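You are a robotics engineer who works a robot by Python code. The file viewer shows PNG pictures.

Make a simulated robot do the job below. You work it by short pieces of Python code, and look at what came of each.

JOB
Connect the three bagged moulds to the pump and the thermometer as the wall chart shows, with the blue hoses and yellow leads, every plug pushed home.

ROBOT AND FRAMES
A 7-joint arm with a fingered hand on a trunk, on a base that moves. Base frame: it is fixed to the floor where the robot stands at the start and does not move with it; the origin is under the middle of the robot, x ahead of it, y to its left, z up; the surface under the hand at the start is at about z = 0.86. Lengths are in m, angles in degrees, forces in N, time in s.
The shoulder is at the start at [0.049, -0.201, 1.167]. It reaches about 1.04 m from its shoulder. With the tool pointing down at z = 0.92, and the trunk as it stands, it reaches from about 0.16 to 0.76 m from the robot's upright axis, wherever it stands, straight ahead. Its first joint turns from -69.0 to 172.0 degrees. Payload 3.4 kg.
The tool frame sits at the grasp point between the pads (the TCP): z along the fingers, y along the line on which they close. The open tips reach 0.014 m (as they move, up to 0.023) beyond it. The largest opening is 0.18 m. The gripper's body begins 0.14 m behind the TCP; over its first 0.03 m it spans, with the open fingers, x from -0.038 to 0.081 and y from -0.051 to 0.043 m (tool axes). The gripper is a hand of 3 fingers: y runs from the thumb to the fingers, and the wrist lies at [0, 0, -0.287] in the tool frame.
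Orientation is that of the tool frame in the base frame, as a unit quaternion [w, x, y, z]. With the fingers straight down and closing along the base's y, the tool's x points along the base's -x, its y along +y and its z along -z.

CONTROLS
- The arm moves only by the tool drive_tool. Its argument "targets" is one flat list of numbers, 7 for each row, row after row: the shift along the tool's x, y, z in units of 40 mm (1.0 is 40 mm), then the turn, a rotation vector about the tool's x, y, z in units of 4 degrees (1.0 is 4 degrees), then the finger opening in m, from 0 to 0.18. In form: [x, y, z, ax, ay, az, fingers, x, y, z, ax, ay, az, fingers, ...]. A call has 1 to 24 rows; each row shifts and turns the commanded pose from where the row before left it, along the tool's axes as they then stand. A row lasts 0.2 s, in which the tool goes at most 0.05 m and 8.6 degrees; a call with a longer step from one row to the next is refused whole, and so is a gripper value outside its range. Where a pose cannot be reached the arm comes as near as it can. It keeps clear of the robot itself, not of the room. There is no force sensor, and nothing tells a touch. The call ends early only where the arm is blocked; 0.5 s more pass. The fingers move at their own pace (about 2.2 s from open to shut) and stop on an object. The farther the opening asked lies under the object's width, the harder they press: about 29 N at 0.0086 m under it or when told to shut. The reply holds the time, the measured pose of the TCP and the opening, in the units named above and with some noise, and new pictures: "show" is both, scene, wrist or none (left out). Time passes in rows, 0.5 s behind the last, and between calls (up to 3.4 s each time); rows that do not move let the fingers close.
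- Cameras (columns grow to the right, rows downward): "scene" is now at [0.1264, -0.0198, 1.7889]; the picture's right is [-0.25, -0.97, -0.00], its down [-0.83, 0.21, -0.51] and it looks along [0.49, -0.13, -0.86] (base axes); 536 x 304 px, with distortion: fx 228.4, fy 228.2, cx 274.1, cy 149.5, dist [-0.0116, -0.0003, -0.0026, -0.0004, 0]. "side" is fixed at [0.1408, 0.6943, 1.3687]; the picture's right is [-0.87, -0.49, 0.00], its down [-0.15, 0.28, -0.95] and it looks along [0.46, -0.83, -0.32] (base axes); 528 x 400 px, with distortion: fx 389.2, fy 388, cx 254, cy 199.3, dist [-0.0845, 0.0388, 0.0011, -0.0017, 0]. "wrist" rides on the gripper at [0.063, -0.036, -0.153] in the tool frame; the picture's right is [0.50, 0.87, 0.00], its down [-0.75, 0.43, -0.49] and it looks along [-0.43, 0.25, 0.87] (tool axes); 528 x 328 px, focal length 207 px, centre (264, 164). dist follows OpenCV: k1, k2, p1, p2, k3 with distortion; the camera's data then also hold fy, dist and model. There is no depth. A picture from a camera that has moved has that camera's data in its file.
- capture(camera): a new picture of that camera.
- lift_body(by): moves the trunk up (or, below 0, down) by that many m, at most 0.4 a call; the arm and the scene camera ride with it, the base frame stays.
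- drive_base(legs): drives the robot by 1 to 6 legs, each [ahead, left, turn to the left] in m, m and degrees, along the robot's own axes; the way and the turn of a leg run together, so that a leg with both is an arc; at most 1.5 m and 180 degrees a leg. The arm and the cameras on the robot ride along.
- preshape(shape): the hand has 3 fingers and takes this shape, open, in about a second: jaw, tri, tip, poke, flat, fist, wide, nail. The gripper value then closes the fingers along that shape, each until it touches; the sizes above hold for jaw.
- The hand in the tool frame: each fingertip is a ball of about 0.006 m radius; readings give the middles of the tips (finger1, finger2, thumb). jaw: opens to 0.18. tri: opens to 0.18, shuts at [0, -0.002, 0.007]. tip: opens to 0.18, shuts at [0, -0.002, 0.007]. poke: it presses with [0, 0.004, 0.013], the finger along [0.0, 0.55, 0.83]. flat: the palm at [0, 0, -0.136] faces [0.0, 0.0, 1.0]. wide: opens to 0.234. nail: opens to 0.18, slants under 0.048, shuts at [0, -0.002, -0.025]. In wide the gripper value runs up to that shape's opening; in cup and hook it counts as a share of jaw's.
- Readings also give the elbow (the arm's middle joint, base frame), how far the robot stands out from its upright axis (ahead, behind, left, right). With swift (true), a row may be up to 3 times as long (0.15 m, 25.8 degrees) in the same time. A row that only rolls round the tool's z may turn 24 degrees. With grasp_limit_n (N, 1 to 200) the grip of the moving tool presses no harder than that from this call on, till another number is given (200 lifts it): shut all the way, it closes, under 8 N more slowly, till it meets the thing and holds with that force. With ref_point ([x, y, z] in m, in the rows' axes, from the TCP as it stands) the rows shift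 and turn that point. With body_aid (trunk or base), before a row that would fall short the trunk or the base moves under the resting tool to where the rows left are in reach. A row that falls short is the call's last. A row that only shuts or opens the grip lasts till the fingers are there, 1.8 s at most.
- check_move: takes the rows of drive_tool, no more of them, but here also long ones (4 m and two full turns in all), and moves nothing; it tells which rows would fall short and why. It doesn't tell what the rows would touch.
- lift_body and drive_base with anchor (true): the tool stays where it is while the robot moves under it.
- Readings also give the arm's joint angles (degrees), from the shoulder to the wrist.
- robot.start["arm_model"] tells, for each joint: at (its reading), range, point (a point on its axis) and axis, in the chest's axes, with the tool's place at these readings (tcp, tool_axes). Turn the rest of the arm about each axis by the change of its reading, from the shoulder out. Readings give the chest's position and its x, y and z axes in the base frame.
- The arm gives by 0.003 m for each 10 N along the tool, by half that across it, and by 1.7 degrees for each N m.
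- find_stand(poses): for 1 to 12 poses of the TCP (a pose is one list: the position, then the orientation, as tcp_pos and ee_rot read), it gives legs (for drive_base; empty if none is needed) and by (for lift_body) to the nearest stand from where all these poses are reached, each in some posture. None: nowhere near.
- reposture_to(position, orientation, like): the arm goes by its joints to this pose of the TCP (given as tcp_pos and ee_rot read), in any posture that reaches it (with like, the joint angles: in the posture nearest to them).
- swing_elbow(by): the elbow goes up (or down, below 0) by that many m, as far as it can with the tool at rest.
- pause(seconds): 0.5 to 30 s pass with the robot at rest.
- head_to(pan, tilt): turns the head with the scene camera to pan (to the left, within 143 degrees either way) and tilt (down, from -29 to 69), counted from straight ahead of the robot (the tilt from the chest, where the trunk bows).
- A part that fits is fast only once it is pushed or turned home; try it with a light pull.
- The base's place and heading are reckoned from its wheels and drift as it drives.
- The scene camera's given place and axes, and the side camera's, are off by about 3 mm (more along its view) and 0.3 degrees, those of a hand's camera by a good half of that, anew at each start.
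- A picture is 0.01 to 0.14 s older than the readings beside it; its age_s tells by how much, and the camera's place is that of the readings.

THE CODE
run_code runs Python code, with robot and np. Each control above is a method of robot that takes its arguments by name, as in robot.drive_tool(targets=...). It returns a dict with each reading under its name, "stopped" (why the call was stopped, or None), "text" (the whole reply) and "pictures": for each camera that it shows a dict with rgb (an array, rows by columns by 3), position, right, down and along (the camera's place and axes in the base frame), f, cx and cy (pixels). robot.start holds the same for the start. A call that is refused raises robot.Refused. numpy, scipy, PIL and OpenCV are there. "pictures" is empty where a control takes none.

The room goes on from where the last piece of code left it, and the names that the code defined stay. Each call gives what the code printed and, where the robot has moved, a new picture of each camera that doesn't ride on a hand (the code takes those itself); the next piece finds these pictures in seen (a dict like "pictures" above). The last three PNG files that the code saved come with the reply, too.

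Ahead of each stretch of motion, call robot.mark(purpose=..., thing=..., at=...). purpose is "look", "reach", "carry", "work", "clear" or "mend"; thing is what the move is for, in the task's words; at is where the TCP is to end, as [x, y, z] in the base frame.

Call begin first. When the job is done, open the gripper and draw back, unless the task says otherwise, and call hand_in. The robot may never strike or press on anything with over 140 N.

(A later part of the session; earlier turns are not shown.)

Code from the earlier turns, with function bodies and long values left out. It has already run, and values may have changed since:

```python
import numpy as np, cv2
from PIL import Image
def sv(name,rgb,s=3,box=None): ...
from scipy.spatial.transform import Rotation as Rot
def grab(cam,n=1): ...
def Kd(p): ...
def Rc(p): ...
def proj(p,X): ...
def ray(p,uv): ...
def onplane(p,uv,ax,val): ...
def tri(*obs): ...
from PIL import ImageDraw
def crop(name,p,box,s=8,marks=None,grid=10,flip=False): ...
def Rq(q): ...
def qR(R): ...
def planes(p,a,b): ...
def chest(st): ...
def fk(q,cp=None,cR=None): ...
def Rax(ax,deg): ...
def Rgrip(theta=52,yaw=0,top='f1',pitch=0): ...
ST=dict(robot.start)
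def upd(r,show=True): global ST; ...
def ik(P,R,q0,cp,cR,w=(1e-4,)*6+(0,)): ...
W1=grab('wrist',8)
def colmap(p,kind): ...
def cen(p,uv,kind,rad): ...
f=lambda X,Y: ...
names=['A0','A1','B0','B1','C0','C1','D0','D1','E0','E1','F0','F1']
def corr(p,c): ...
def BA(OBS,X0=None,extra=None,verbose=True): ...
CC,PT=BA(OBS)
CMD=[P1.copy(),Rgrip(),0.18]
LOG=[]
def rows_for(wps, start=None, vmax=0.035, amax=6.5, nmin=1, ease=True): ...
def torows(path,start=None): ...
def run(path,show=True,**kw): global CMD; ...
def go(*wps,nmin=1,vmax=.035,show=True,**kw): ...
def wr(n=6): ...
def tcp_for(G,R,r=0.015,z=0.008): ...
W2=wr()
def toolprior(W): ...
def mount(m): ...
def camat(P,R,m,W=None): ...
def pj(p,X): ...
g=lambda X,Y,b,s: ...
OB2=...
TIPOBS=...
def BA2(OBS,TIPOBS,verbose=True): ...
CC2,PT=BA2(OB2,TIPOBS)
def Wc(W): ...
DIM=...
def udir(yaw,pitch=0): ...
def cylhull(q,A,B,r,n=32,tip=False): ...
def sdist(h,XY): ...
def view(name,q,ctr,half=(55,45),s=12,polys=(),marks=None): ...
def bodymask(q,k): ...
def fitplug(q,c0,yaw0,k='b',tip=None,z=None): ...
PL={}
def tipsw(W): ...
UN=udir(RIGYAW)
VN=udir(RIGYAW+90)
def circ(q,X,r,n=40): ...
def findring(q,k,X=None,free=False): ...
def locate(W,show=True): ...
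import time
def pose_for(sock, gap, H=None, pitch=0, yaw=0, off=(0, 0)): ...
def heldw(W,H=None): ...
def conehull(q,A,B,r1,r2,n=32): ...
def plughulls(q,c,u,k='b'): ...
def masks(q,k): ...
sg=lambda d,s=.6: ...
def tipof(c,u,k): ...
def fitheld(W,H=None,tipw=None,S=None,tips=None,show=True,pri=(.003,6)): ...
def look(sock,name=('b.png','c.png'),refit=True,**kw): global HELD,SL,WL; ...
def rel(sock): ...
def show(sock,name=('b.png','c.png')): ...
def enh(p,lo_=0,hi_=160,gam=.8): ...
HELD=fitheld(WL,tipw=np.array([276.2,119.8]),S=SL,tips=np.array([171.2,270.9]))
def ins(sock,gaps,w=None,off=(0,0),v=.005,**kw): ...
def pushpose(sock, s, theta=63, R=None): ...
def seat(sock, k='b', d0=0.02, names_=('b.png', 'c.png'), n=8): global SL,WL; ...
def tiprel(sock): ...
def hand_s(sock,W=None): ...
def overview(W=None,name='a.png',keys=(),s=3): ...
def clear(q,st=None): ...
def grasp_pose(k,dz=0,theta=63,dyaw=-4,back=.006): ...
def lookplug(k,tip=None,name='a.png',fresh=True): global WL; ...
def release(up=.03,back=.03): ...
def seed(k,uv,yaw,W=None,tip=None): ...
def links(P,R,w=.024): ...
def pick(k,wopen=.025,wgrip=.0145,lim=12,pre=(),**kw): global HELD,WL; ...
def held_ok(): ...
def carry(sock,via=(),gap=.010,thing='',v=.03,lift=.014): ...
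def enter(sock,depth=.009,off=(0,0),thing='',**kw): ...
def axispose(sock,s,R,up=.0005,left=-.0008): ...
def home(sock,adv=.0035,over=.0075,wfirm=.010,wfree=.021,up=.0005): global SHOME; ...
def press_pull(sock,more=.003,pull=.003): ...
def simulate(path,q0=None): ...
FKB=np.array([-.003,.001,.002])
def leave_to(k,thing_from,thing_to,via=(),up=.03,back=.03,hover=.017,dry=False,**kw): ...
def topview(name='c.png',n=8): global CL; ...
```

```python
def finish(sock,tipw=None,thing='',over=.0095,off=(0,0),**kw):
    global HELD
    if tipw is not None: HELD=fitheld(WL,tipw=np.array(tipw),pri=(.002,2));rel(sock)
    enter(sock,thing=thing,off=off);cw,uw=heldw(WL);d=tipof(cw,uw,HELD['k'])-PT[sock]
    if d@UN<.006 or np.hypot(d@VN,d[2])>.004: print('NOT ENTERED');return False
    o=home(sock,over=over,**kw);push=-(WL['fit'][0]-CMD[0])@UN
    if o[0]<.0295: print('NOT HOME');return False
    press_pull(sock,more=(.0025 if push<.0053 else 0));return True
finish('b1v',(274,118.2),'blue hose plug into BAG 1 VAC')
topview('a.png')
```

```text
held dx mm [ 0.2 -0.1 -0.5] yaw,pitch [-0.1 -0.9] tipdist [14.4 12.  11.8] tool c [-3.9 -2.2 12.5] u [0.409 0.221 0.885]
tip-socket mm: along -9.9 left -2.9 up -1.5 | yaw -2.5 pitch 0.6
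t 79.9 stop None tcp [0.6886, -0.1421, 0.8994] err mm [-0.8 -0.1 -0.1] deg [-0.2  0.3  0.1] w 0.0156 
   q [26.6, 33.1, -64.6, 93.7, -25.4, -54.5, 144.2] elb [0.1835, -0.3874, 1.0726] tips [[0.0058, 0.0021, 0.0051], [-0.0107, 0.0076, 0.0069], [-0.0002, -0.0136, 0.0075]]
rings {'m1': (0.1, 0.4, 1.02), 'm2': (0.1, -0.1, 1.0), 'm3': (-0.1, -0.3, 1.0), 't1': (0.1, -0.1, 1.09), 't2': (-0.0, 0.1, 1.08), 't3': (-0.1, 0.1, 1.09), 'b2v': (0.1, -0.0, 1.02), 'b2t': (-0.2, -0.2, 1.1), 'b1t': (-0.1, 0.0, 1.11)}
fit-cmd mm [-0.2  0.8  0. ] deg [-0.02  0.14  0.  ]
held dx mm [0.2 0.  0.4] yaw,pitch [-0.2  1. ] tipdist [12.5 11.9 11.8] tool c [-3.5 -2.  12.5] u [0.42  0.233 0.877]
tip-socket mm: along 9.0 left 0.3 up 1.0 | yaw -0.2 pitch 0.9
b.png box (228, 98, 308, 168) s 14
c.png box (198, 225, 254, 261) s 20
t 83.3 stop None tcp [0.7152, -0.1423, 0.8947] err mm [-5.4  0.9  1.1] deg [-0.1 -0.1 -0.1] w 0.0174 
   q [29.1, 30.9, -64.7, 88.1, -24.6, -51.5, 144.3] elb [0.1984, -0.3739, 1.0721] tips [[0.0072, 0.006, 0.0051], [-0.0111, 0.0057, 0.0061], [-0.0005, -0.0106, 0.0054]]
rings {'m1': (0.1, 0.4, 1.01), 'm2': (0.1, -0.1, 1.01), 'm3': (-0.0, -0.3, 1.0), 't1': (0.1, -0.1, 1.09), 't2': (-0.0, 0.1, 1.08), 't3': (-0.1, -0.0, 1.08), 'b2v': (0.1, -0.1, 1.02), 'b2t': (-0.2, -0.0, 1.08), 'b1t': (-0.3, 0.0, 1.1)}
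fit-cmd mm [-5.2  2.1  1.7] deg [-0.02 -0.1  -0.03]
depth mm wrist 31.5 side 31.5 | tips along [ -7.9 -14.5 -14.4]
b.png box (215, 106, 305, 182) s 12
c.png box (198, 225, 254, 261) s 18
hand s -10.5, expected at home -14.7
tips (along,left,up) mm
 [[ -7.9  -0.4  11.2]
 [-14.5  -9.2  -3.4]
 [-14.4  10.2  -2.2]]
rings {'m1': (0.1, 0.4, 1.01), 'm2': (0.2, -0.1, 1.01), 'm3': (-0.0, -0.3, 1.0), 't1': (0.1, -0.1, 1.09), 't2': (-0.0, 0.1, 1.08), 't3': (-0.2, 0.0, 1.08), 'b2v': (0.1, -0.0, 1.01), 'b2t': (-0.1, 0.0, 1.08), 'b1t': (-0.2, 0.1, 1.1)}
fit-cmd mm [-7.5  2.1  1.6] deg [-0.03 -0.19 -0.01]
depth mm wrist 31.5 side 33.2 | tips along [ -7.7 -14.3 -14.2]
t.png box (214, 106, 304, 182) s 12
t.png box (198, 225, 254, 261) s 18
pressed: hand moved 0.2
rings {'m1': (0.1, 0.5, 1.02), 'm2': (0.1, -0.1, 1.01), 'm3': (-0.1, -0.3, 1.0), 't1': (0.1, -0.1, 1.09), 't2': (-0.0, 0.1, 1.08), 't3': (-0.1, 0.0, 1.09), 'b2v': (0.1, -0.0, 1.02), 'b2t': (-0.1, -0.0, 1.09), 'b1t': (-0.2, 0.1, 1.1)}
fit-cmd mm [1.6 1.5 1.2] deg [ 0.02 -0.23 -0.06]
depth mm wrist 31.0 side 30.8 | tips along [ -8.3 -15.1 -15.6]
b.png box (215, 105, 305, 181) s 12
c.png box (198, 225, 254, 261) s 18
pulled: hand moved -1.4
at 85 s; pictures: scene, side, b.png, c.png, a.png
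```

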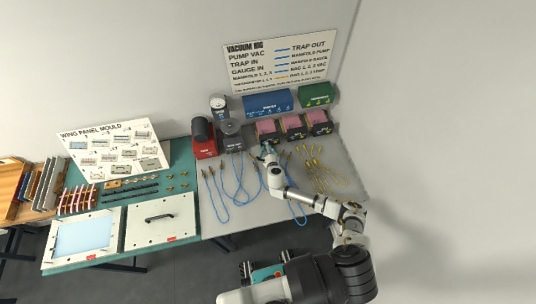

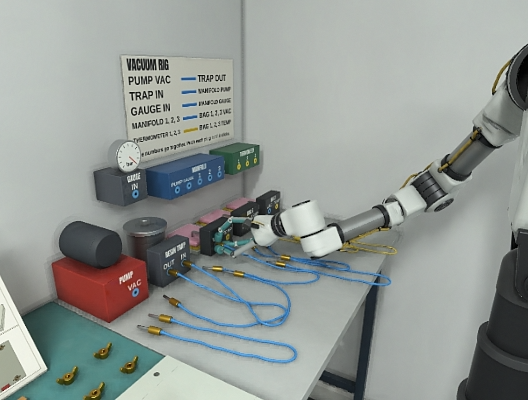

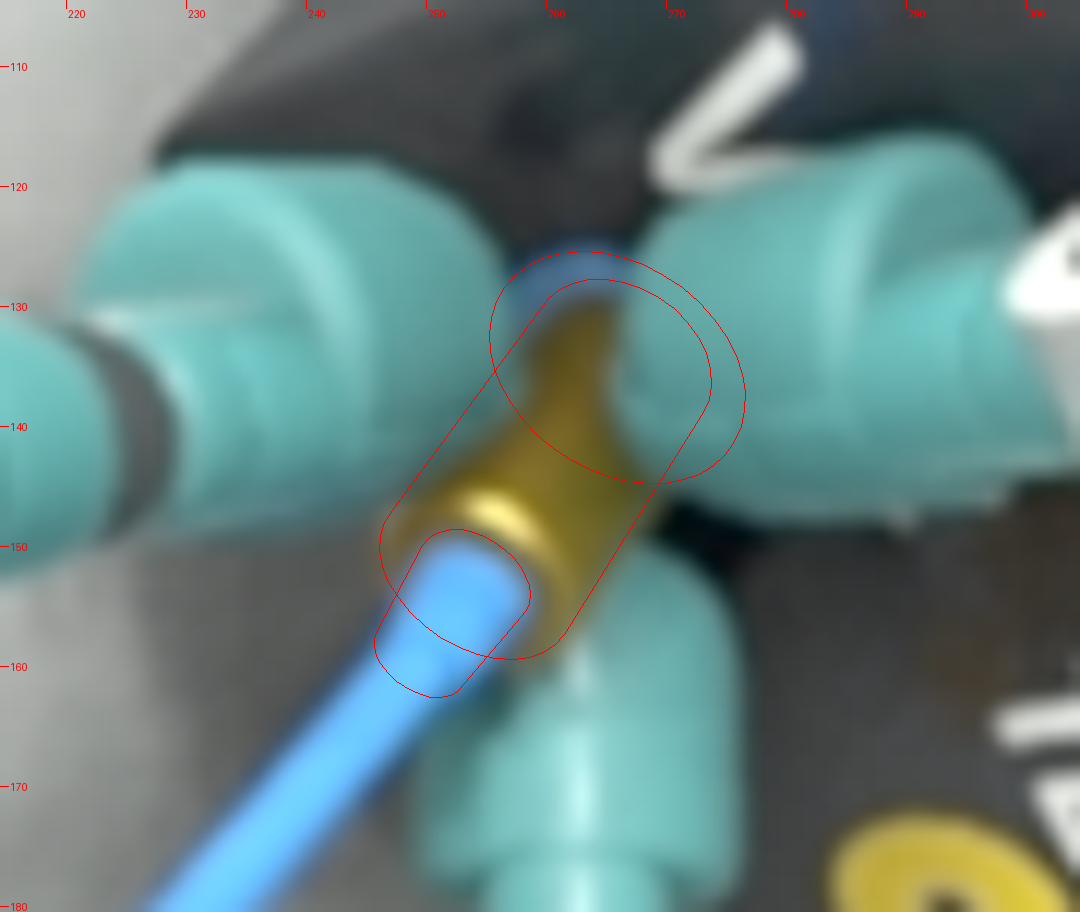

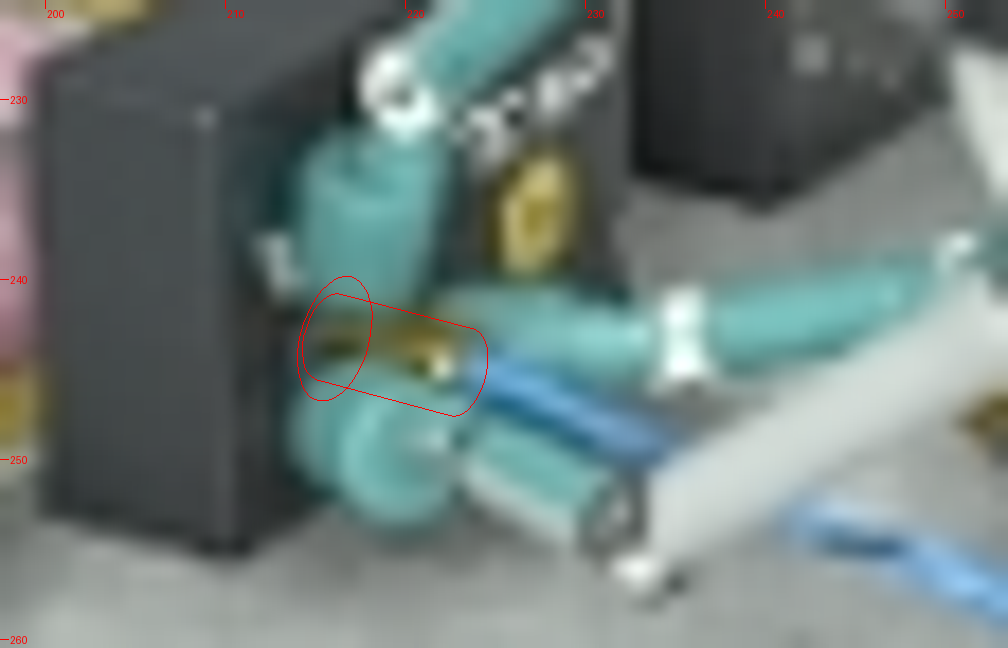

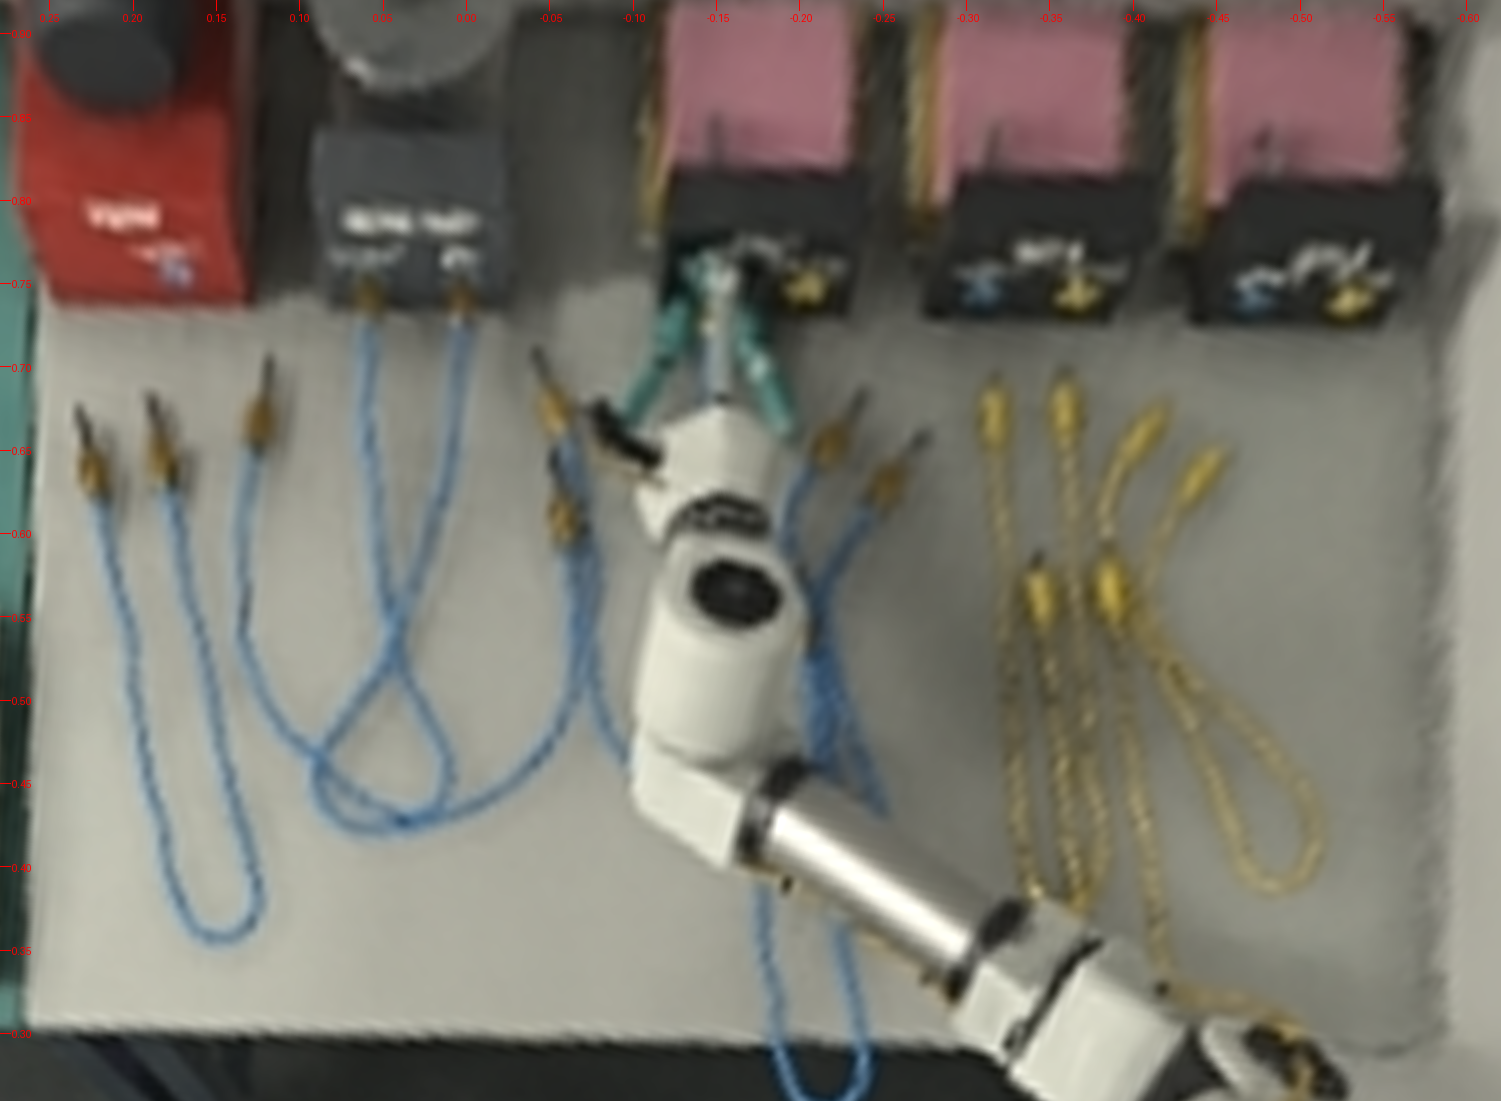

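```python
def swing(q_,dz):
    c_,r_=chest(ST);q_=np.array(q_,float);P0_,R0_,pts,_=fk(q_,c_,r_);z0=pts[3][2]
    for i in range(400):
        p,Rr,pts,ax=fk(q_,c_,r_);J=np.r_[np.cross(ax,p-pts).T,ax.T];n=np.linalg.svd(J)[2][-1]
        dzq=np.cross(ax[:3],pts[3]-pts[:3])[:,2]@n[:3]
        if abs(pts[3][2]-z0)>=abs(dz) or abs(dzq)<.01: break
        e=np.r_[P0_-p,Rot.from_matrix(R0_@Rr.T).as_rotvec()];q_=q_+np.degrees(n*np.sign(dzq*dz)*.01+np.linalg.pinv(J)@e)
    return q_
seq=[((.69,-.143,.925),0),((.62,-.43,.875),-38),((.71,-.518,.895),0),((.65,-.40,.875),-30),((.80,-.518,1.056),0),((.62,-.25,.875),-38),((.71,-.46,.895),0),((.55,-.34,.875),5),((.71,-.2,.895),0),((.53,-.2,.875),0)]
for dz in (0,-.04,-.06):
    q_=swing(ST['joint angles'],dz) if dz else np.array(ST['joint angles']);print(dz,clear(q_));s_=CMD
    for P,y in seq:
        path=rows_for([(np.array(P),Rgrip(63,y),.03)],start=s_);qq=simulate(path,q_);q_=qq[-1];s_=list(path[-1]);c_=clear(q_);print('  ',P,c_['q'],'low',c_['low'],'ymin',min(clear(x)['ymin'] for x in qq),c_['elbow'])
q=Wc(W1)
DIM['y'].update(L=.024,R=.006,PL=.014,PR=.0018,BL=.010,BR=.004,BR2=.003)
for k,uv,y in[('G0',(330.5,255),3),('G1',(337,262),3),('I0',(342,277),-35),('I1',(343.5,294),-35)]: seed(k,uv,y,W=W1)
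view('a.png',q,(330,280),(35,45),13,polys=sum([plughulls(q,PL[k][0],udir(PL[k][1]),'y') for k in('G0','G1','I0','I1')],[]))
```

```text
0 {'housing': array([ 0.409, -0.12 ,  0.934]), 'low': np.float64(0.053), 'ymin': np.float64(-0.447), 'elbow': array([ 0.2 , -0.38,  1.07]), 'q': array([ 28.,  31., -64.,  89., -25., -52., 144.])}
   (0.69, -0.143, 0.925) [ 27.  36. -64.  98. -23. -54. 142.] low 0.082 ymin -0.473 [ 0.18 -0.4   1.08]
   (0.62, -0.43, 0.875) [ 15.  44. -51.  93. -26. -70. 162.] low 0.033 ymin -0.523 [ 0.12 -0.45  1.09]
   (0.71, -0.518, 0.895) [ 16.  55. -38.  67. -42.  -0. 165.] low 0.053 ymin -0.589 [ 0.11 -0.51  1.14]
   (0.65, -0.4, 0.875) [ 23.  48. -63.  92. -24. -65. 165.] low 0.033 ymin -0.591 [ 0.14 -0.47  1.12]
   (0.8, -0.518, 1.056) [ 57.  65. -78.  78.  19. -14. 127.] low 0.216 ymin -0.608 [ 0.19 -0.54  1.27]
   (0.62, -0.25, 0.875) [ 26.  29. -68.  91. -27. -89. 164.] low 0.033 ymin -0.607 [ 0.18 -0.36  1.06]
   (0.71, -0.46, 0.895) [ 24.  59. -55.  74. -45. -11. 177.] low 0.056 ymin -0.591 [ 0.13 -0.52  1.17]
   (0.55, -0.34, 0.875) [  5.  68. -57. 102. -54. -32. 181.] low 0.037 ymin -0.619 [ 0.05 -0.55  1.2 ]
   (0.71, -0.2, 0.895) [ 30.  40. -67.  91. -25. -45. 150.] low 0.052 ymin -0.613 [ 0.19 -0.43  1.1 ]
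   (0.53, -0.2, 0.875) [ 11.  51. -68. 111. -42. -56. 160.] low 0.033 ymin -0.555 [ 0.08 -0.49  1.11]
-0.04 {'housing': array([ 0.412, -0.094,  0.939]), 'low': np.float64(0.055), 'ymin': np.float64(-0.402), 'elbow': array([ 0.16, -0.33,  1.03]), 'q': array([ 19.,  23., -48.,  88., -28., -48., 130.])}
   (0.69, -0.143, 0.925) [ 17.  27. -48.  98. -25. -51. 127.] low 0.085 ymin -0.428 [ 0.14 -0.36  1.04]
   (0.62, -0.43, 0.875) [  5.  31. -30.  91. -35. -63. 147.] low 0.032 ymin -0.46 [ 0.08 -0.39  1.03]
   (0.71, -0.518, 0.895) [ 15.  54. -37.  71. -15.  -5. 137.] low 0.053 ymin -0.573 [ 0.11 -0.5   1.14]
   (0.65, -0.4, 0.875) [  7.  32. -32.  90. -33. -56. 144.] low 0.032 ymin -0.567 [ 0.09 -0.39  1.04]
   (0.8, -0.518, 1.056) [ 42.  60. -53.  81.  33. -22. 101.] low 0.23 ymin -0.596 [ 0.18 -0.53  1.22]
   (0.62, -0.25, 0.875) [ 12.  17. -44.  88. -43. -78. 149.] low 0.032 ymin -0.591 [ 0.12 -0.3   1.01]
   (0.71, -0.46, 0.895) [ 15.  53. -40.  78. -19. -13. 141.] low 0.053 ymin -0.567 [ 0.11 -0.5   1.13]
   (0.55, -0.34, 0.875) [-17.  50. -24. 104. -38. -21. 146.] low 0.032 ymin -0.572 [-0.03 -0.49  1.11]
   (0.71, -0.2, 0.895) [ 18.  32. -47.  91. -24. -42. 131.] low 0.054 ymin -0.559 [ 0.14 -0.39  1.05]
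   (0.53, -0.2, 0.875) [ -7.  40. -43. 111. -42. -47. 142.] low 0.032 ymin -0.502 [ 0.   -0.43  1.06]
-0.06 {'housing': array([ 0.416, -0.077,  0.946]), 'low': np.float64(0.058), 'ymin': np.float64(-0.365), 'elbow': array([ 0.14, -0.3 ,  1.01]), 'q': array([ 14.,  17., -38.,  88., -29., -45., 120.])}
   (0.69, -0.143, 0.925) [ 12.  21. -39.  98. -25. -49. 117.] low 0.088 ymin -0.39 [ 0.12 -0.32  1.01]
   (0.62, -0.43, 0.875) [  2.  22. -19.  91. -40. -57. 137.] low 0.033 ymin -0.406 [ 0.06 -0.34  1.01]
   (0.71, -0.518, 0.895) [ 14.  53. -34.  74.  -1.  -8. 121.] low 0.056 ymin -0.584 [ 0.1  -0.5   1.13]
   (0.65, -0.4, 0.875) [  3.  21. -18.  89. -37. -50. 131.] low 0.034 ymin -0.559 [ 0.07 -0.33  1.01]
   (0.8, -0.518, 1.056) [ 35.  56. -39.  81.  37. -27.  89.] low 0.242 ymin -0.601 [ 0.17 -0.51  1.19]
   (0.62, -0.25, 0.875) [  7.   9. -32.  87. -51. -71. 142.] low 0.032 ymin -0.579 [ 0.09 -0.24  0.99]
   (0.71, -0.46, 0.895) [ 12.  49. -33.  80.  -7. -15. 123.] low 0.056 ymin -0.553 [ 0.1  -0.48  1.11]
   (0.55, -0.34, 0.875) [-19.  43. -17. 106. -26. -20. 126.] low 0.035 ymin -0.554 [-0.05 -0.46  1.09]
   (0.71, -0.2, 0.895) [ 13.  25. -37.  91. -23. -40. 120.] low 0.057 ymin -0.526 [ 0.12 -0.35  1.03]
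   (0.53, -0.2, 0.875) [-14.  30. -32. 111. -40. -41. 128.] low 0.034 ymin -0.449 [-0.04 -0.38  1.03]
G0 (array([ 0.6716, -0.3158,  0.866 ]), np.float64(2.5337067944821294))
G1 (array([ 0.6737, -0.3567,  0.866 ]), np.float64(3.962866500770247))
I0 (array([ 0.6598, -0.4035,  0.866 ]), np.float64(-33.431427973477284))
I1 (array([ 0.6345, -0.4371,  0.866 ]), np.float64(-34.63788314762221))
a.png box (295, 235, 365, 325) s 13
at 85 s; pictures: a.png
```

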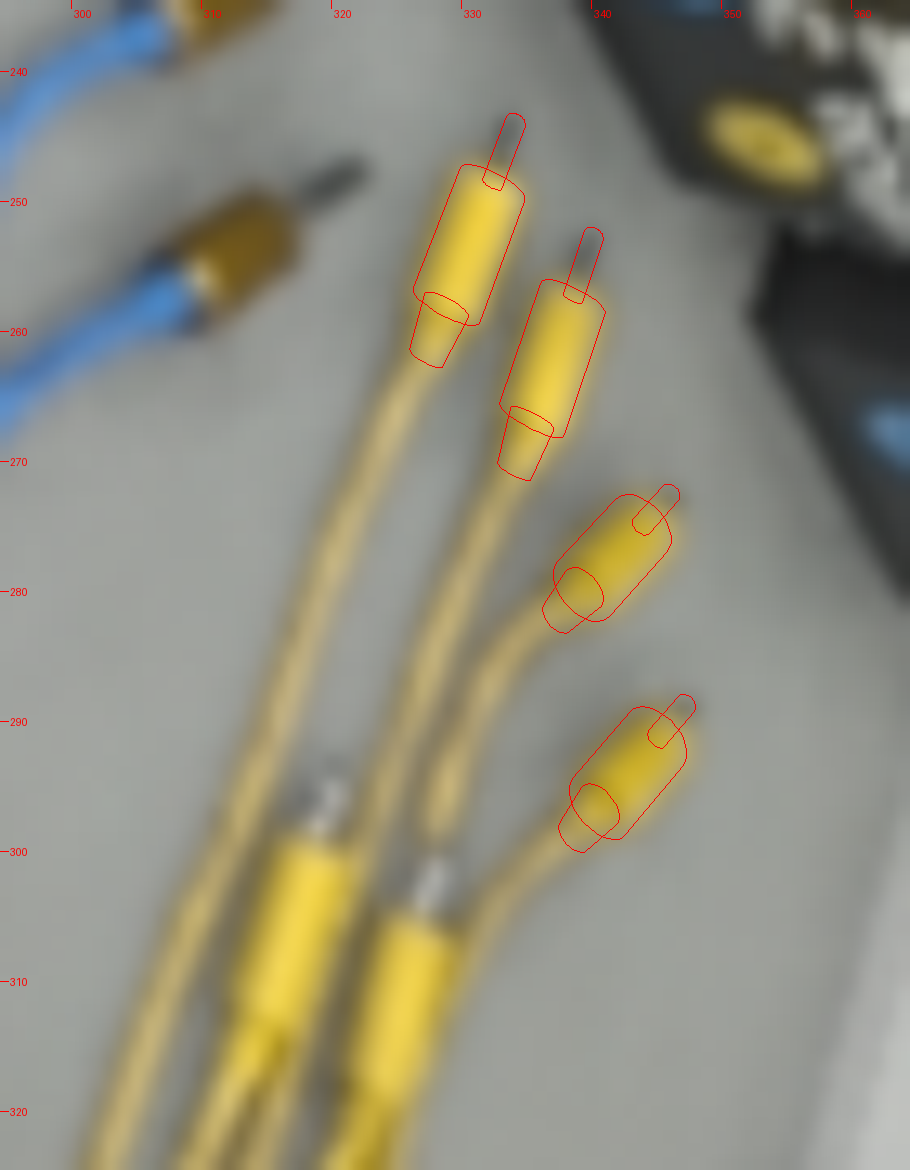

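```python
STsave=dict(ST)
def trial(dy,dzt,dzswing,seq=seq,verbose=True):
    global ST
    ST=dict(STsave);q0=np.array(ST['joint angles']);ST['chest position']=list(np.array(ST['chest position'])+[0,dy,dzt])
    # anchor move emulation
    q_=q0
    for t in np.linspace(.1,1,10):
        ST['chest position']=list(np.array(STsave['chest position'])+np.array([0,dy,dzt])*t);q_=simulate([CMD],q_)[-1]
    if dzswing: q_=swing(q_,dzswing)
    print('dy',dy,'dz',dzt,'swing',dzswing,clear(q_));s_=CMD
    for P,y in seq:
        path=rows_for([(np.array(P),Rgrip(63,y),.03)],start=s_);qq=simulate(path,q_);q_=qq[-1];s_=list(path[-1]);c_=clear(q_)
        if verbose: print('  ',P,c_['q'],'low',c_['low'],'ymin',min(clear(x)['ymin'] for x in qq),c_['elbow'])
    ST=dict(STsave)
trial(0,0,-.2);trial(.12,0,0);trial(.12,0,-.2);trial(.1,-.08,-.2)
```

```text
dy 0 dz 0 swing -0.2 {'housing': array([ 0.428, -0.049,  0.972]), 'low': np.float64(0.074), 'ymin': np.float64(-0.278), 'elbow': array([ 0.1 , -0.21,  0.99]), 'q': array([  8.,   2., -21.,  89., -28., -40.,  97.])}
   (0.69, -0.143, 0.925) [  6.   5. -23.  98. -24. -44.  94.] low 0.105 ymin -0.296 [ 0.09 -0.23  0.99]
   (0.62, -0.43, 0.875) [  2.   1.   2.  89. -47. -44. 116.] low 0.038 ymin -0.346 [ 0.06 -0.21  0.98]
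   (0.71, -0.518, 0.895) [ 10.  48. -24.  79.  22. -14.  90.] low 0.08 ymin -0.601 [ 0.1  -0.48  1.11]
   (0.65, -0.4, 0.875) [  3.  -0.   3.  89. -41. -39. 107.] low 0.044 ymin -0.576 [ 0.07 -0.2   0.99]
   (0.8, -0.518, 1.056) [ 28.  43. -15.  82.  39. -39.  68.] low 0.271 ymin -0.607 [ 0.18 -0.46  1.13]
   (0.62, -0.25, 0.875) [  1. -10. -11.  86. -67. -54. 130.] low 0.034 ymin -0.586 [ 0.06 -0.13  0.99]
   (0.71, -0.46, 0.895) [  8.  41. -19.  84.  13. -21.  92.] low 0.077 ymin -0.542 [ 0.09 -0.45  1.08]
   (0.55, -0.34, 0.875) [-20.  32.  -9. 110.  -5. -23.  94.] low 0.055 ymin -0.533 [-0.07 -0.4   1.05]
   (0.71, -0.2, 0.895) [  7.  10. -20.  92. -18. -38.  94.] low 0.076 ymin -0.465 [ 0.1  -0.26  0.99]
   (0.53, -0.2, 0.875) [-20.  10. -17. 113. -29. -33.  96.] low 0.053 ymin -0.335 [-0.08 -0.26  1.  ]
dy 0.12 dz 0 swing 0 {'housing': array([ 0.406, -0.127,  0.935]), 'low': np.float64(0.054), 'ymin': np.float64(-0.4), 'elbow': array([ 0.16, -0.33,  1.11]), 'q': array([ 26.,  44., -60.,  90., -23., -41., 147.])}
   (0.69, -0.143, 0.925) [ 25.  49. -60.  98. -21. -42. 146.] low 0.082 ymin -0.426 [ 0.15 -0.36  1.13]
   (0.62, -0.43, 0.875) [ 13.  54. -48.  87. -23. -56. 167.] low 0.033 ymin -0.452 [ 0.1  -0.38  1.13]
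   (0.71, -0.518, 0.895) [ 21.  45. -14.  41. -54.  25. 155.] low 0.052 ymin -0.572 [ 0.15 -0.35  1.12]
   (0.65, -0.4, 0.875) [ 29.  60. -72.  86. -22. -52. 177.] low 0.036 ymin -0.557 [ 0.14 -0.4   1.18]
   (0.8, -0.518, 1.056) [ 64.  62. -89.  49.  -7.  14. 156.] low 0.213 ymin -0.574 [ 0.21 -0.41  1.28]
   (0.62, -0.25, 0.875) [ 36.  47. -83.  96. -16. -82. 177.] low 0.035 ymin -0.554 [ 0.19 -0.34  1.14]
   (0.71, -0.46, 0.895) [ -24. -179.  478. -412.  450. -465.  648.] low 0.996 ymin -0.827 [ 0.16 -0.05  1.72]
   (0.55, -0.34, 0.875) [-443. -587.  351. -989.  665.  296.  246.] low 0.113 ymin -0.652 [ 0.28 -0.37  1.37]
   (0.71, -0.2, 0.895) [-444. -569.  365. -992.  693.  307.  236.] low 0.116 ymin -0.5 [ 0.36 -0.27  1.37]
   (0.53, -0.2, 0.875) [-448. -576.  359. -971.  687.  282.  229.] low 0.085 ymin -0.383 [ 0.33 -0.31  1.34]
dy 0.12 dz 0 swing -0.2 {'housing': array([ 0.446, -0.031,  1.005]), 'low': np.float64(0.101), 'ymin': np.float64(-0.223), 'elbow': array([ 0.1 , -0.11,  0.99]), 'q': array([  7.,   5.,  -7.,  93.,  -8., -38.,  75.])}
   (0.69, -0.143, 0.925) [  4.   8.  -8. 102.  -4. -42.  74.] low 0.131 ymin -0.231 [ 0.08 -0.13  0.99]
   (0.62, -0.43, 0.875) [  9.  -1.  22.  86. -31. -34.  90.] low 0.06 ymin -0.353 [ 0.11 -0.09  0.99]
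   (0.71, -0.518, 0.895) [ 28.  60. -42.  64.  98.  -8.  29.] low 0.176 ymin -0.601 [ 0.14 -0.41  1.19]
   (0.65, -0.4, 0.875) [  65.   61. -103.   91.  177.   56.   -5.] low 0.207 ymin -0.57 [ 0.21 -0.4   1.27]
   (0.8, -0.518, 1.056) [  98.   54. -137.   46.  200.  -16.  -24.] low 0.402 ymin -0.572 [ 0.26 -0.38  1.38]
   (0.62, -0.25, 0.875) [ 59.  47. -96.  99. 180.  85.  -6.] low 0.208 ymin -0.552 [ 0.26 -0.34  1.22]
   (0.71, -0.46, 0.895) [ 55.  66. -86.  72. 140.   8.   8.] low 0.209 ymin -0.532 [ 0.17 -0.42  1.26]
   (0.55, -0.34, 0.875) [ 44.  80. -91. 108. 137.  30.   5.] low 0.194 ymin -0.527 [ 0.09 -0.46  1.3 ]
   (0.71, -0.2, 0.895) [ 61.  56. -93.  94. 172.  39. -23.] low 0.24 ymin -0.525 [ 0.23 -0.39  1.25]
   (0.53, -0.2, 0.875) [ 46.  70. -94. 121. 154.  54. -13.] low 0.214 ymin -0.504 [ 0.14 -0.43  1.25]
dy 0.1 dz -0.08 swing -0.2 {'housing': array([ 0.446, -0.031,  1.006]), 'low': np.float64(0.102), 'ymin': np.float64(-0.223), 'elbow': array([ 0.11, -0.13,  0.91]), 'q': array([  9.,   4.,  -9., 103.,  -8., -51.,  74.])}
   (0.69, -0.143, 0.925) [  7.   6.  -9. 111.  -5. -55.  73.] low 0.132 ymin -0.231 [ 0.1  -0.14  0.91]
   (0.62, -0.43, 0.875) [  8.   2.  15.  98. -28. -48.  90.] low 0.06 ymin -0.353 [ 0.1  -0.12  0.91]
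   (0.71, -0.518, 0.895) [ 12.  49.  -4.  79.  59. -30.  49.] low 0.142 ymin -0.606 [ 0.11 -0.39  1.05]
   (0.65, -0.4, 0.875) [  7.   8.   9.  98. -20. -48.  89.] low 0.061 ymin -0.582 [ 0.09 -0.16  0.91]
   (0.8, -0.518, 1.056) [ 39.  45.  -5.  72.  52. -50.  48.] low 0.304 ymin -0.606 [ 0.22 -0.37  1.09]
   (0.62, -0.25, 0.875) [  3.  -2.  -7. 101. -48. -59. 112.] low 0.041 ymin -0.587 [ 0.07 -0.08  0.91]
   (0.71, -0.46, 0.895) [  9.  52. -13.  87.  41. -25.  73.] low 0.102 ymin -0.548 [ 0.09 -0.4   1.05]
   (0.55, -0.34, 0.875) [-26.  43.   6. 117.  22. -27.  81.] low 0.071 ymin -0.539 [-0.07 -0.37  1.02]
   (0.71, -0.2, 0.895) [  8.  21. -14. 104.   1. -46.  84.] low 0.087 ymin -0.436 [ 0.1  -0.24  0.93]
   (0.53, -0.2, 0.875) [-22.  21.  -6. 127.  -7. -42.  86.] low 0.064 ymin -0.313 [-0.08 -0.24  0.94]
at 85 s; pictures: none, as the robot has not moved
```

```python
def clear(q,st=None):
    c_,r_=chest(st or ST);p,R,pts,ax=fk(q,c_,r_);Wp=pts[5]
    F=pts[4]+ax[4]*((Wp-pts[4])@ax[4]);d=(F-Wp)/np.linalg.norm(F-Wp);E=F+d*.04;Cc=Wp-d*.047;rz=.044*np.sqrt(1-d[2]**2);ry=.044*np.sqrt(1-d[1]**2)
    return dict(low=float(round(min(E[2],Cc[2])-rz-.86,3)),ymin=float(round(min(E[1]-ry,Cc[1]-ry,pts[3][1]-.07),3)),elbow=pts[3].round(2),q=np.round(q))
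def depart(thing,up=.03,back=.03):
    a,b=release(up,back);robot.mark(purpose='clear',thing=thing,at=b[-1][0].tolist());run(a,show=False);return b
def hover(k,thing,via=(),hv=.017,**kw):
    Pg,Rg=grasp_pose(k,dz=hv,**kw);path=rows_for(list(via)+[(Pg+[0,0,.022],Rg,.026),(Pg,Rg,.026,.015)])
    qs_=simulate(path);cs=[clear(x) for x in qs_];print('predicted',cs[-1],'min y',min(c_['ymin'] for c_ in cs),'max j7',max(x[6] for x in qs_).round())
    if min(c_['ymin'] for c_ in cs)<-.568 or min(c_['low'] for c_ in cs)<.015: print('NOT SAFE');return False
    robot.mark(purpose='reach',thing=thing,at=grasp_pose(k,**kw)[0].tolist());run(path);lookplug(k);return True
b=depart('blue hose plug in BAG 1 VAC',up=.035);go(*b,show=False)
robot.mark(purpose='reach',thing='yellow lead plug for BAG 3 TEMP',at=grasp_pose('I1')[0].tolist())
upd(robot.swing_elbow(by=-.09))
hover('I1','yellow lead plug for BAG 3 TEMP',dyaw=-4,back=.005)
overview(name='b.png',keys=['I0','I1'])
topview()
```

```text
t 89.6 stop None tcp [0.6826, -0.1418, 0.9287] w 0.0286 q [7.3, 11.0, -29.4, 98.7, -26.1, -48.4, 104.8] elb [0.096, -0.2607, 0.9938]
predicted {'low': 0.052, 'ymin': -0.343, 'elbow': array([ 0.07, -0.27,  0.99]), 'q': array([  2.,  11.,  -8.,  91., -43., -53., 125.])} min y -0.346 max j7 125.0
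t 92.4 stop None tcp [0.6288, -0.4317, 0.8904] err mm [ 0.8  1.3 -0.8] deg [0.  0.1 0.1] w 0.0259 
   q [2.8, 10.6, -7.1, 90.4, -42.7, -52.5, 124.2] elb [0.0707, -0.2695, 0.9918] tips [[0.0161, 0.0101, 0.0067], [-0.0171, 0.0097, 0.0074], [0.0008, -0.0198, 0.0076]]
I1 (array([ 0.6365, -0.4405,  0.866 ]), np.float64(-37.713885172175296)) moved mm [ 1.9 -3.3  0. ]
a.png box (198, 99, 308, 183) s 11
b.png box (0, 0, 528, 328) s 3
at 92 s; pictures: scene, side, a.png, b.png, c.png
```

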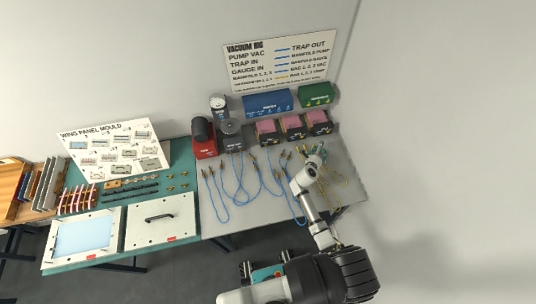

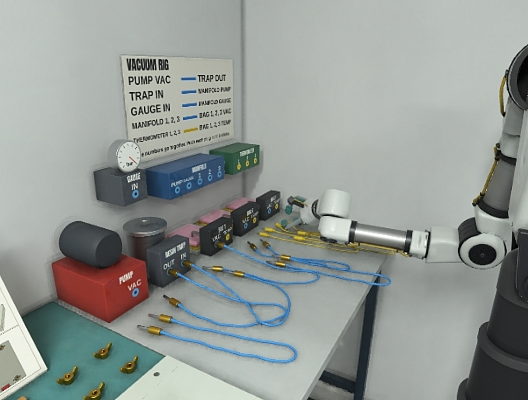

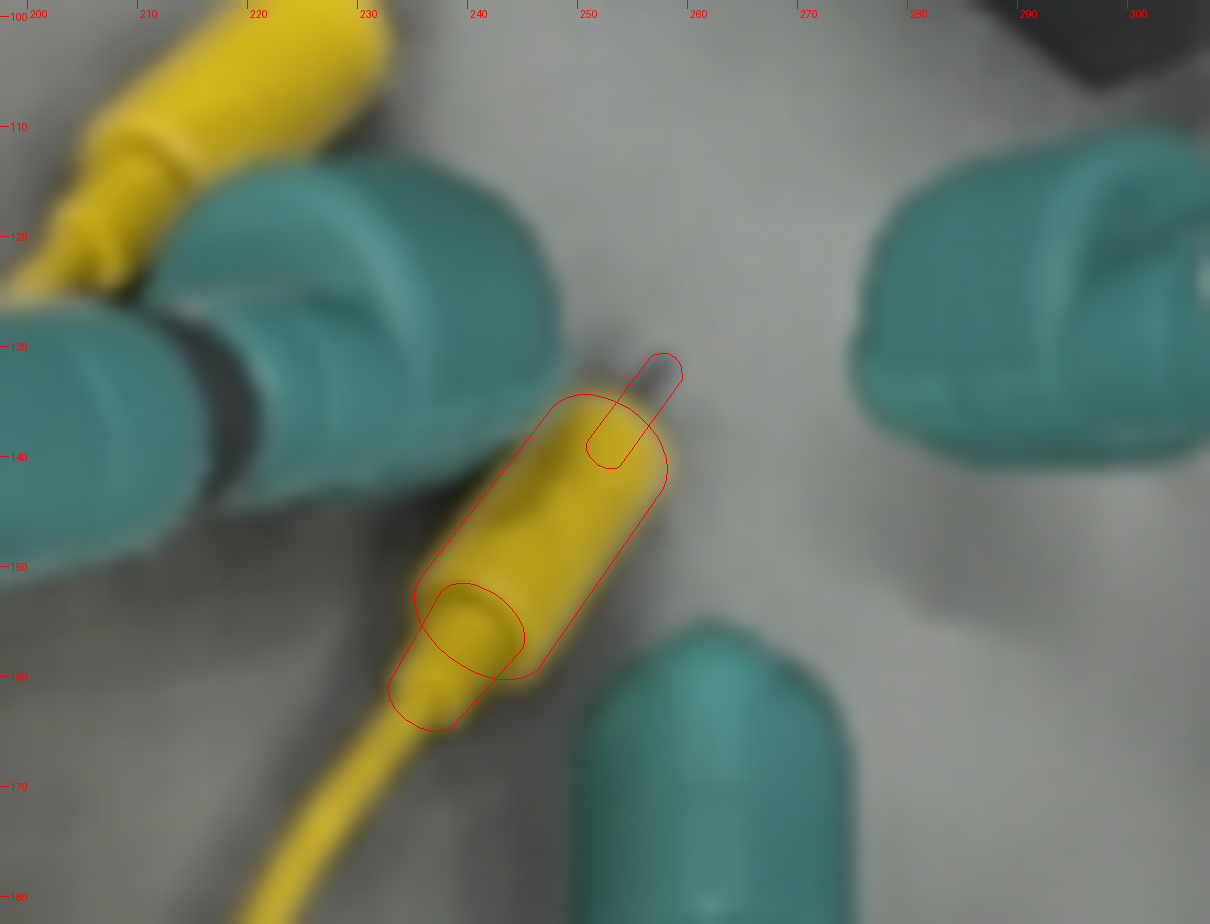

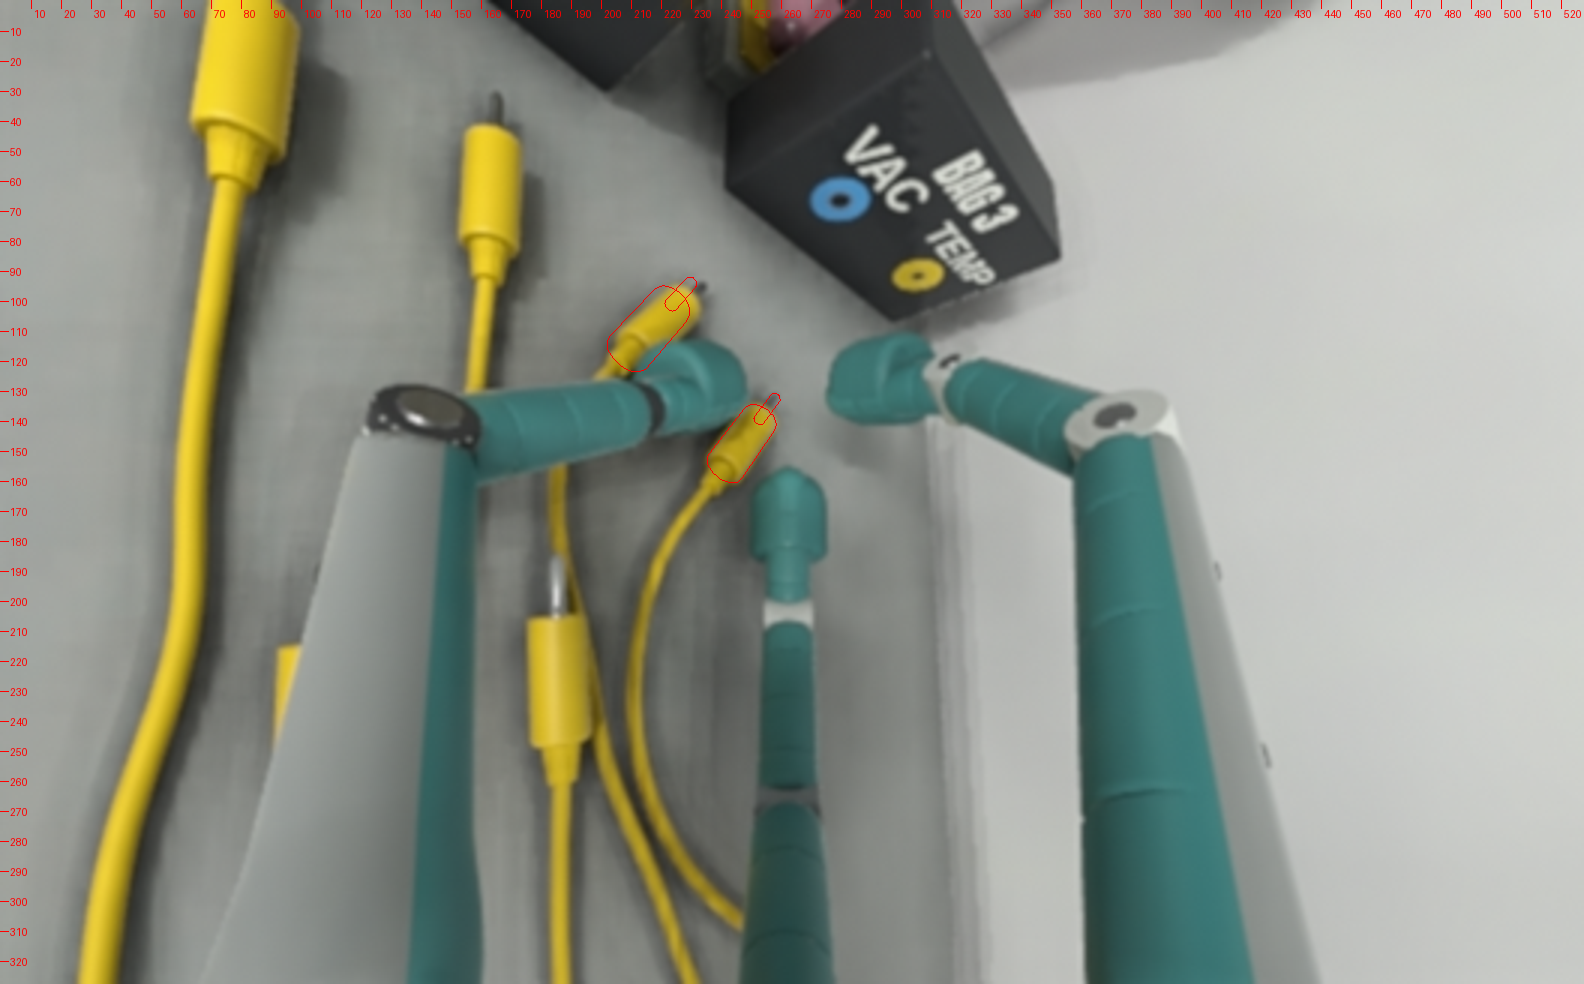

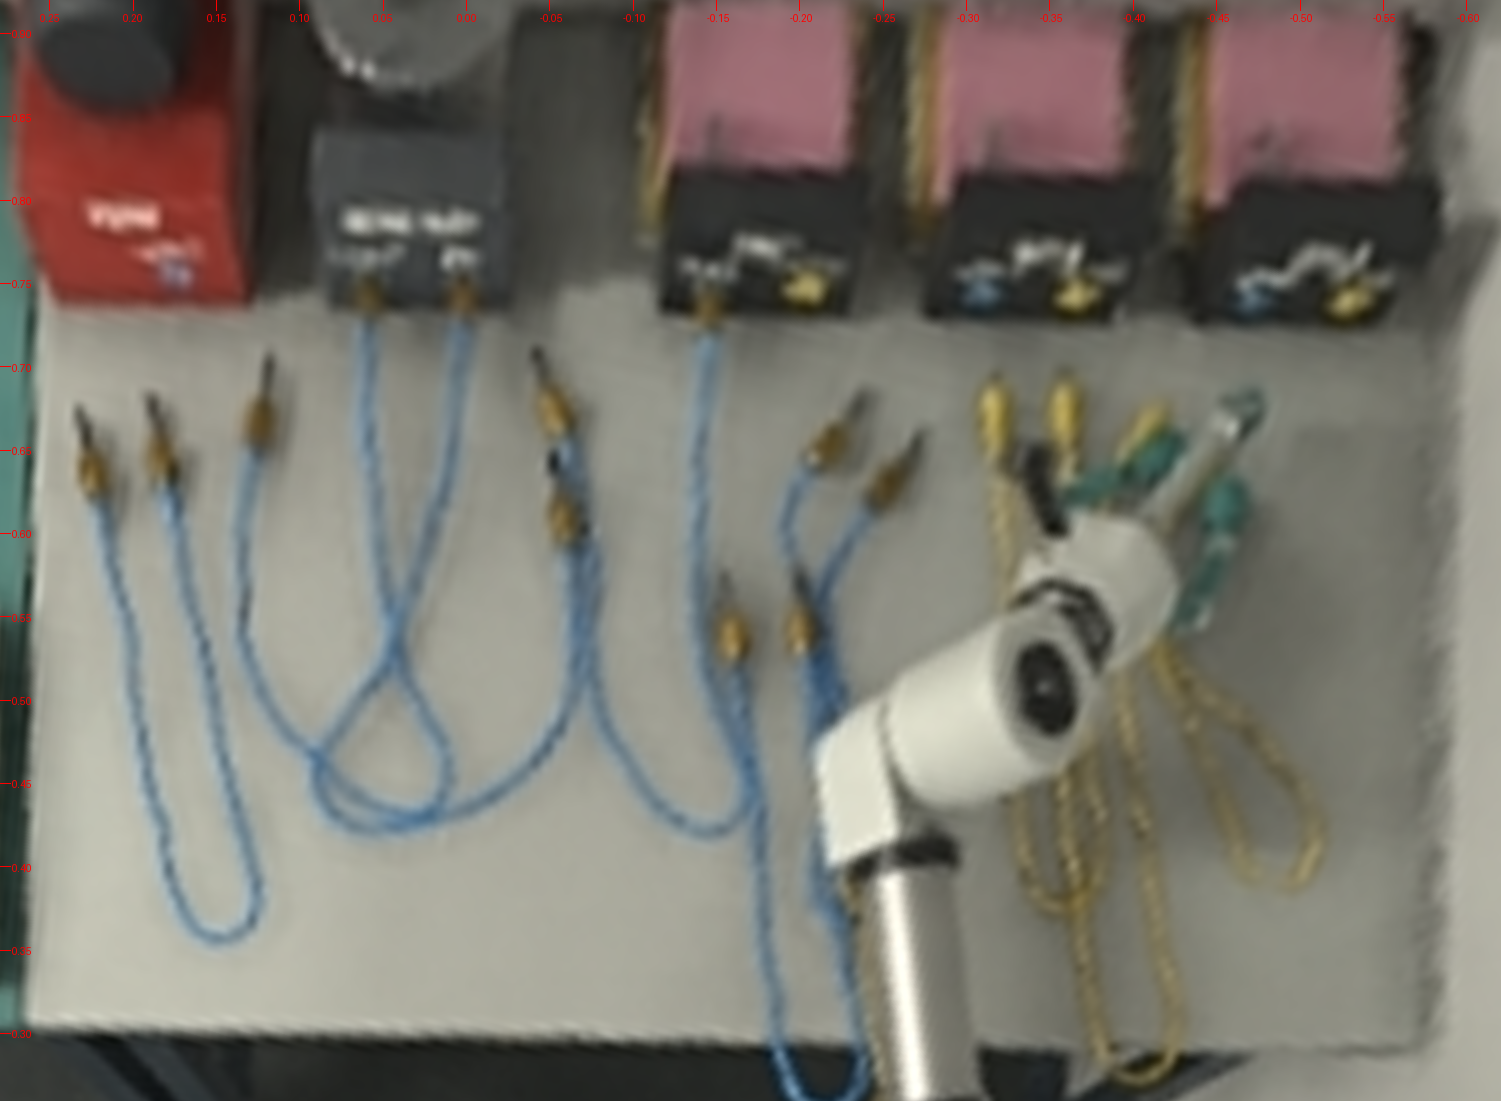

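```python
q=Wc(WL);print(WL['rings'])
print('table edge',[onplane(q,uv,2,.86) for uv in[(309.5,150),(313,250),(317,320)]])
def rebundle(Ws):
    global PT
    ob=[o for o in OB2 if o[2] not in names and not(o[1] is W1 or o[1] is W2)]
    for W in Ws: ob+=[('wrist',W,k,v) for k,v in W['rings'].items()]
    cc,P_=BA2(ob,TIPOBS[1:],verbose=False);print({k:v for k,v in cc.items()})
    for k in P_: print(k,P_[k],((P_[k]-PT[k])*1e3).round(1))
    PT.update(P_);CC.update(cc)
Wsel=[W1,W2]+[W for W in LOG[1:] if len(W.get('rings',{}))>=2 and not W.get('contact')];print(len(Wsel));Wsel=Wsel[:2]+Wsel[3:-6:2]+Wsel[-6:]
t0=time.time();rebundle(Wsel);print(time.time()-t0)
q=Wc(WL)
seed('H1',(186,227),5);seed('G1',(163,61),3);seed('I0',(219,108),-37);seed('I1',(246,148),-37)
view('a.png',q,(186,225),(30,45),13,polys=plughulls(q,PL['H1'][0],udir(PL['H1'][1]),'y'))
view('b.png',q,(163,62),(30,40),13,polys=plughulls(q,PL['G1'][0],udir(PL['G1'][1]),'y'))
```

```text
{'b3v': array([279.6302,  66.3103]), 'b3t': array([305.728 ,  91.3462])}
table edge [array([ 0.6698, -0.5799,  0.86  ]), array([ 0.5318, -0.5721,  0.86  ]), array([ 0.4536, -0.5716,  0.86  ])]
22
{'side': array([-0.0015,  0.0011,  0.0002,  0.0037, -0.0037,  0.0023]), 'scene': array([-0.0017, -0.0024, -0.0015, -0.0014,  0.0007,  0.0012]), 'mount': array([ 0.0008,  0.0018, -0.0002,  0.0031, -0.0023, -0.0022])}
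b1t [ 0.7303 -0.1988  0.8906] [-0.6  0.2  0.8]
b1v [ 0.7316 -0.1429  0.8904] [-0.5 -0.2  0.6]
b2t [ 0.7264 -0.3579  0.8912] [-0.9 -0.1  0.8]
b2v [ 0.7284 -0.303   0.8905] [-0.5 -0.3  0.3]
b3t [ 0.7236 -0.5183  0.8912] [-1.   0.1  1.3]
b3v [ 0.7245 -0.4622  0.8912] [-1.3  0.2  1.2]
gauge [0.8259 0.057  1.0823] [ 0.1 -0.5  0.3]
m1 [ 0.8204 -0.1927  1.0526] [-1.6  0.8  0.4]
m2 [ 0.8193 -0.2427  1.0526] [-1.1  0.2  0.5]
m3 [ 0.8182 -0.2926  1.0526] [-0.8 -0.4  0.7]
mG [ 0.8214 -0.1427  1.0526] [-0.3 -0.5  0.5]
mP [ 0.8225 -0.0927  1.0526] [-0.1 -0.4  0.6]
pump [0.7373 0.1691 0.8958] [-0.2  0.1  0.4]
t1 [ 0.8158 -0.4075  1.0526] [-1.2  0.1  0.6]
t2 [ 0.8146 -0.4625  1.0526] [-0.9  0.1  0.8]
t3 [ 0.8135 -0.5175  1.0526] [-1.2  0.3  0.9]
tin [0.7344 0.0023 0.8955] [-0.2 -0.1  0.2]
tout [0.7355 0.0563 0.8955] [-0.2 -0.   0.4]
2.0035738945007324
H1 (array([ 0.5691, -0.3856,  0.866 ]), np.float64(10.051414203537895))
G1 (array([ 0.675 , -0.3585,  0.866 ]), np.float64(4.712059445694284))
I0 (array([ 0.6634, -0.4081,  0.866 ]), np.float64(-40.386967182559566))
I1 (array([ 0.6362, -0.4415,  0.866 ]), np.float64(-37.87157274325714))
a.png box (156, 180, 216, 270) s 13
b.png box (133, 22, 193, 102) s 13
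at 92 s; pictures: a.png, b.png
```

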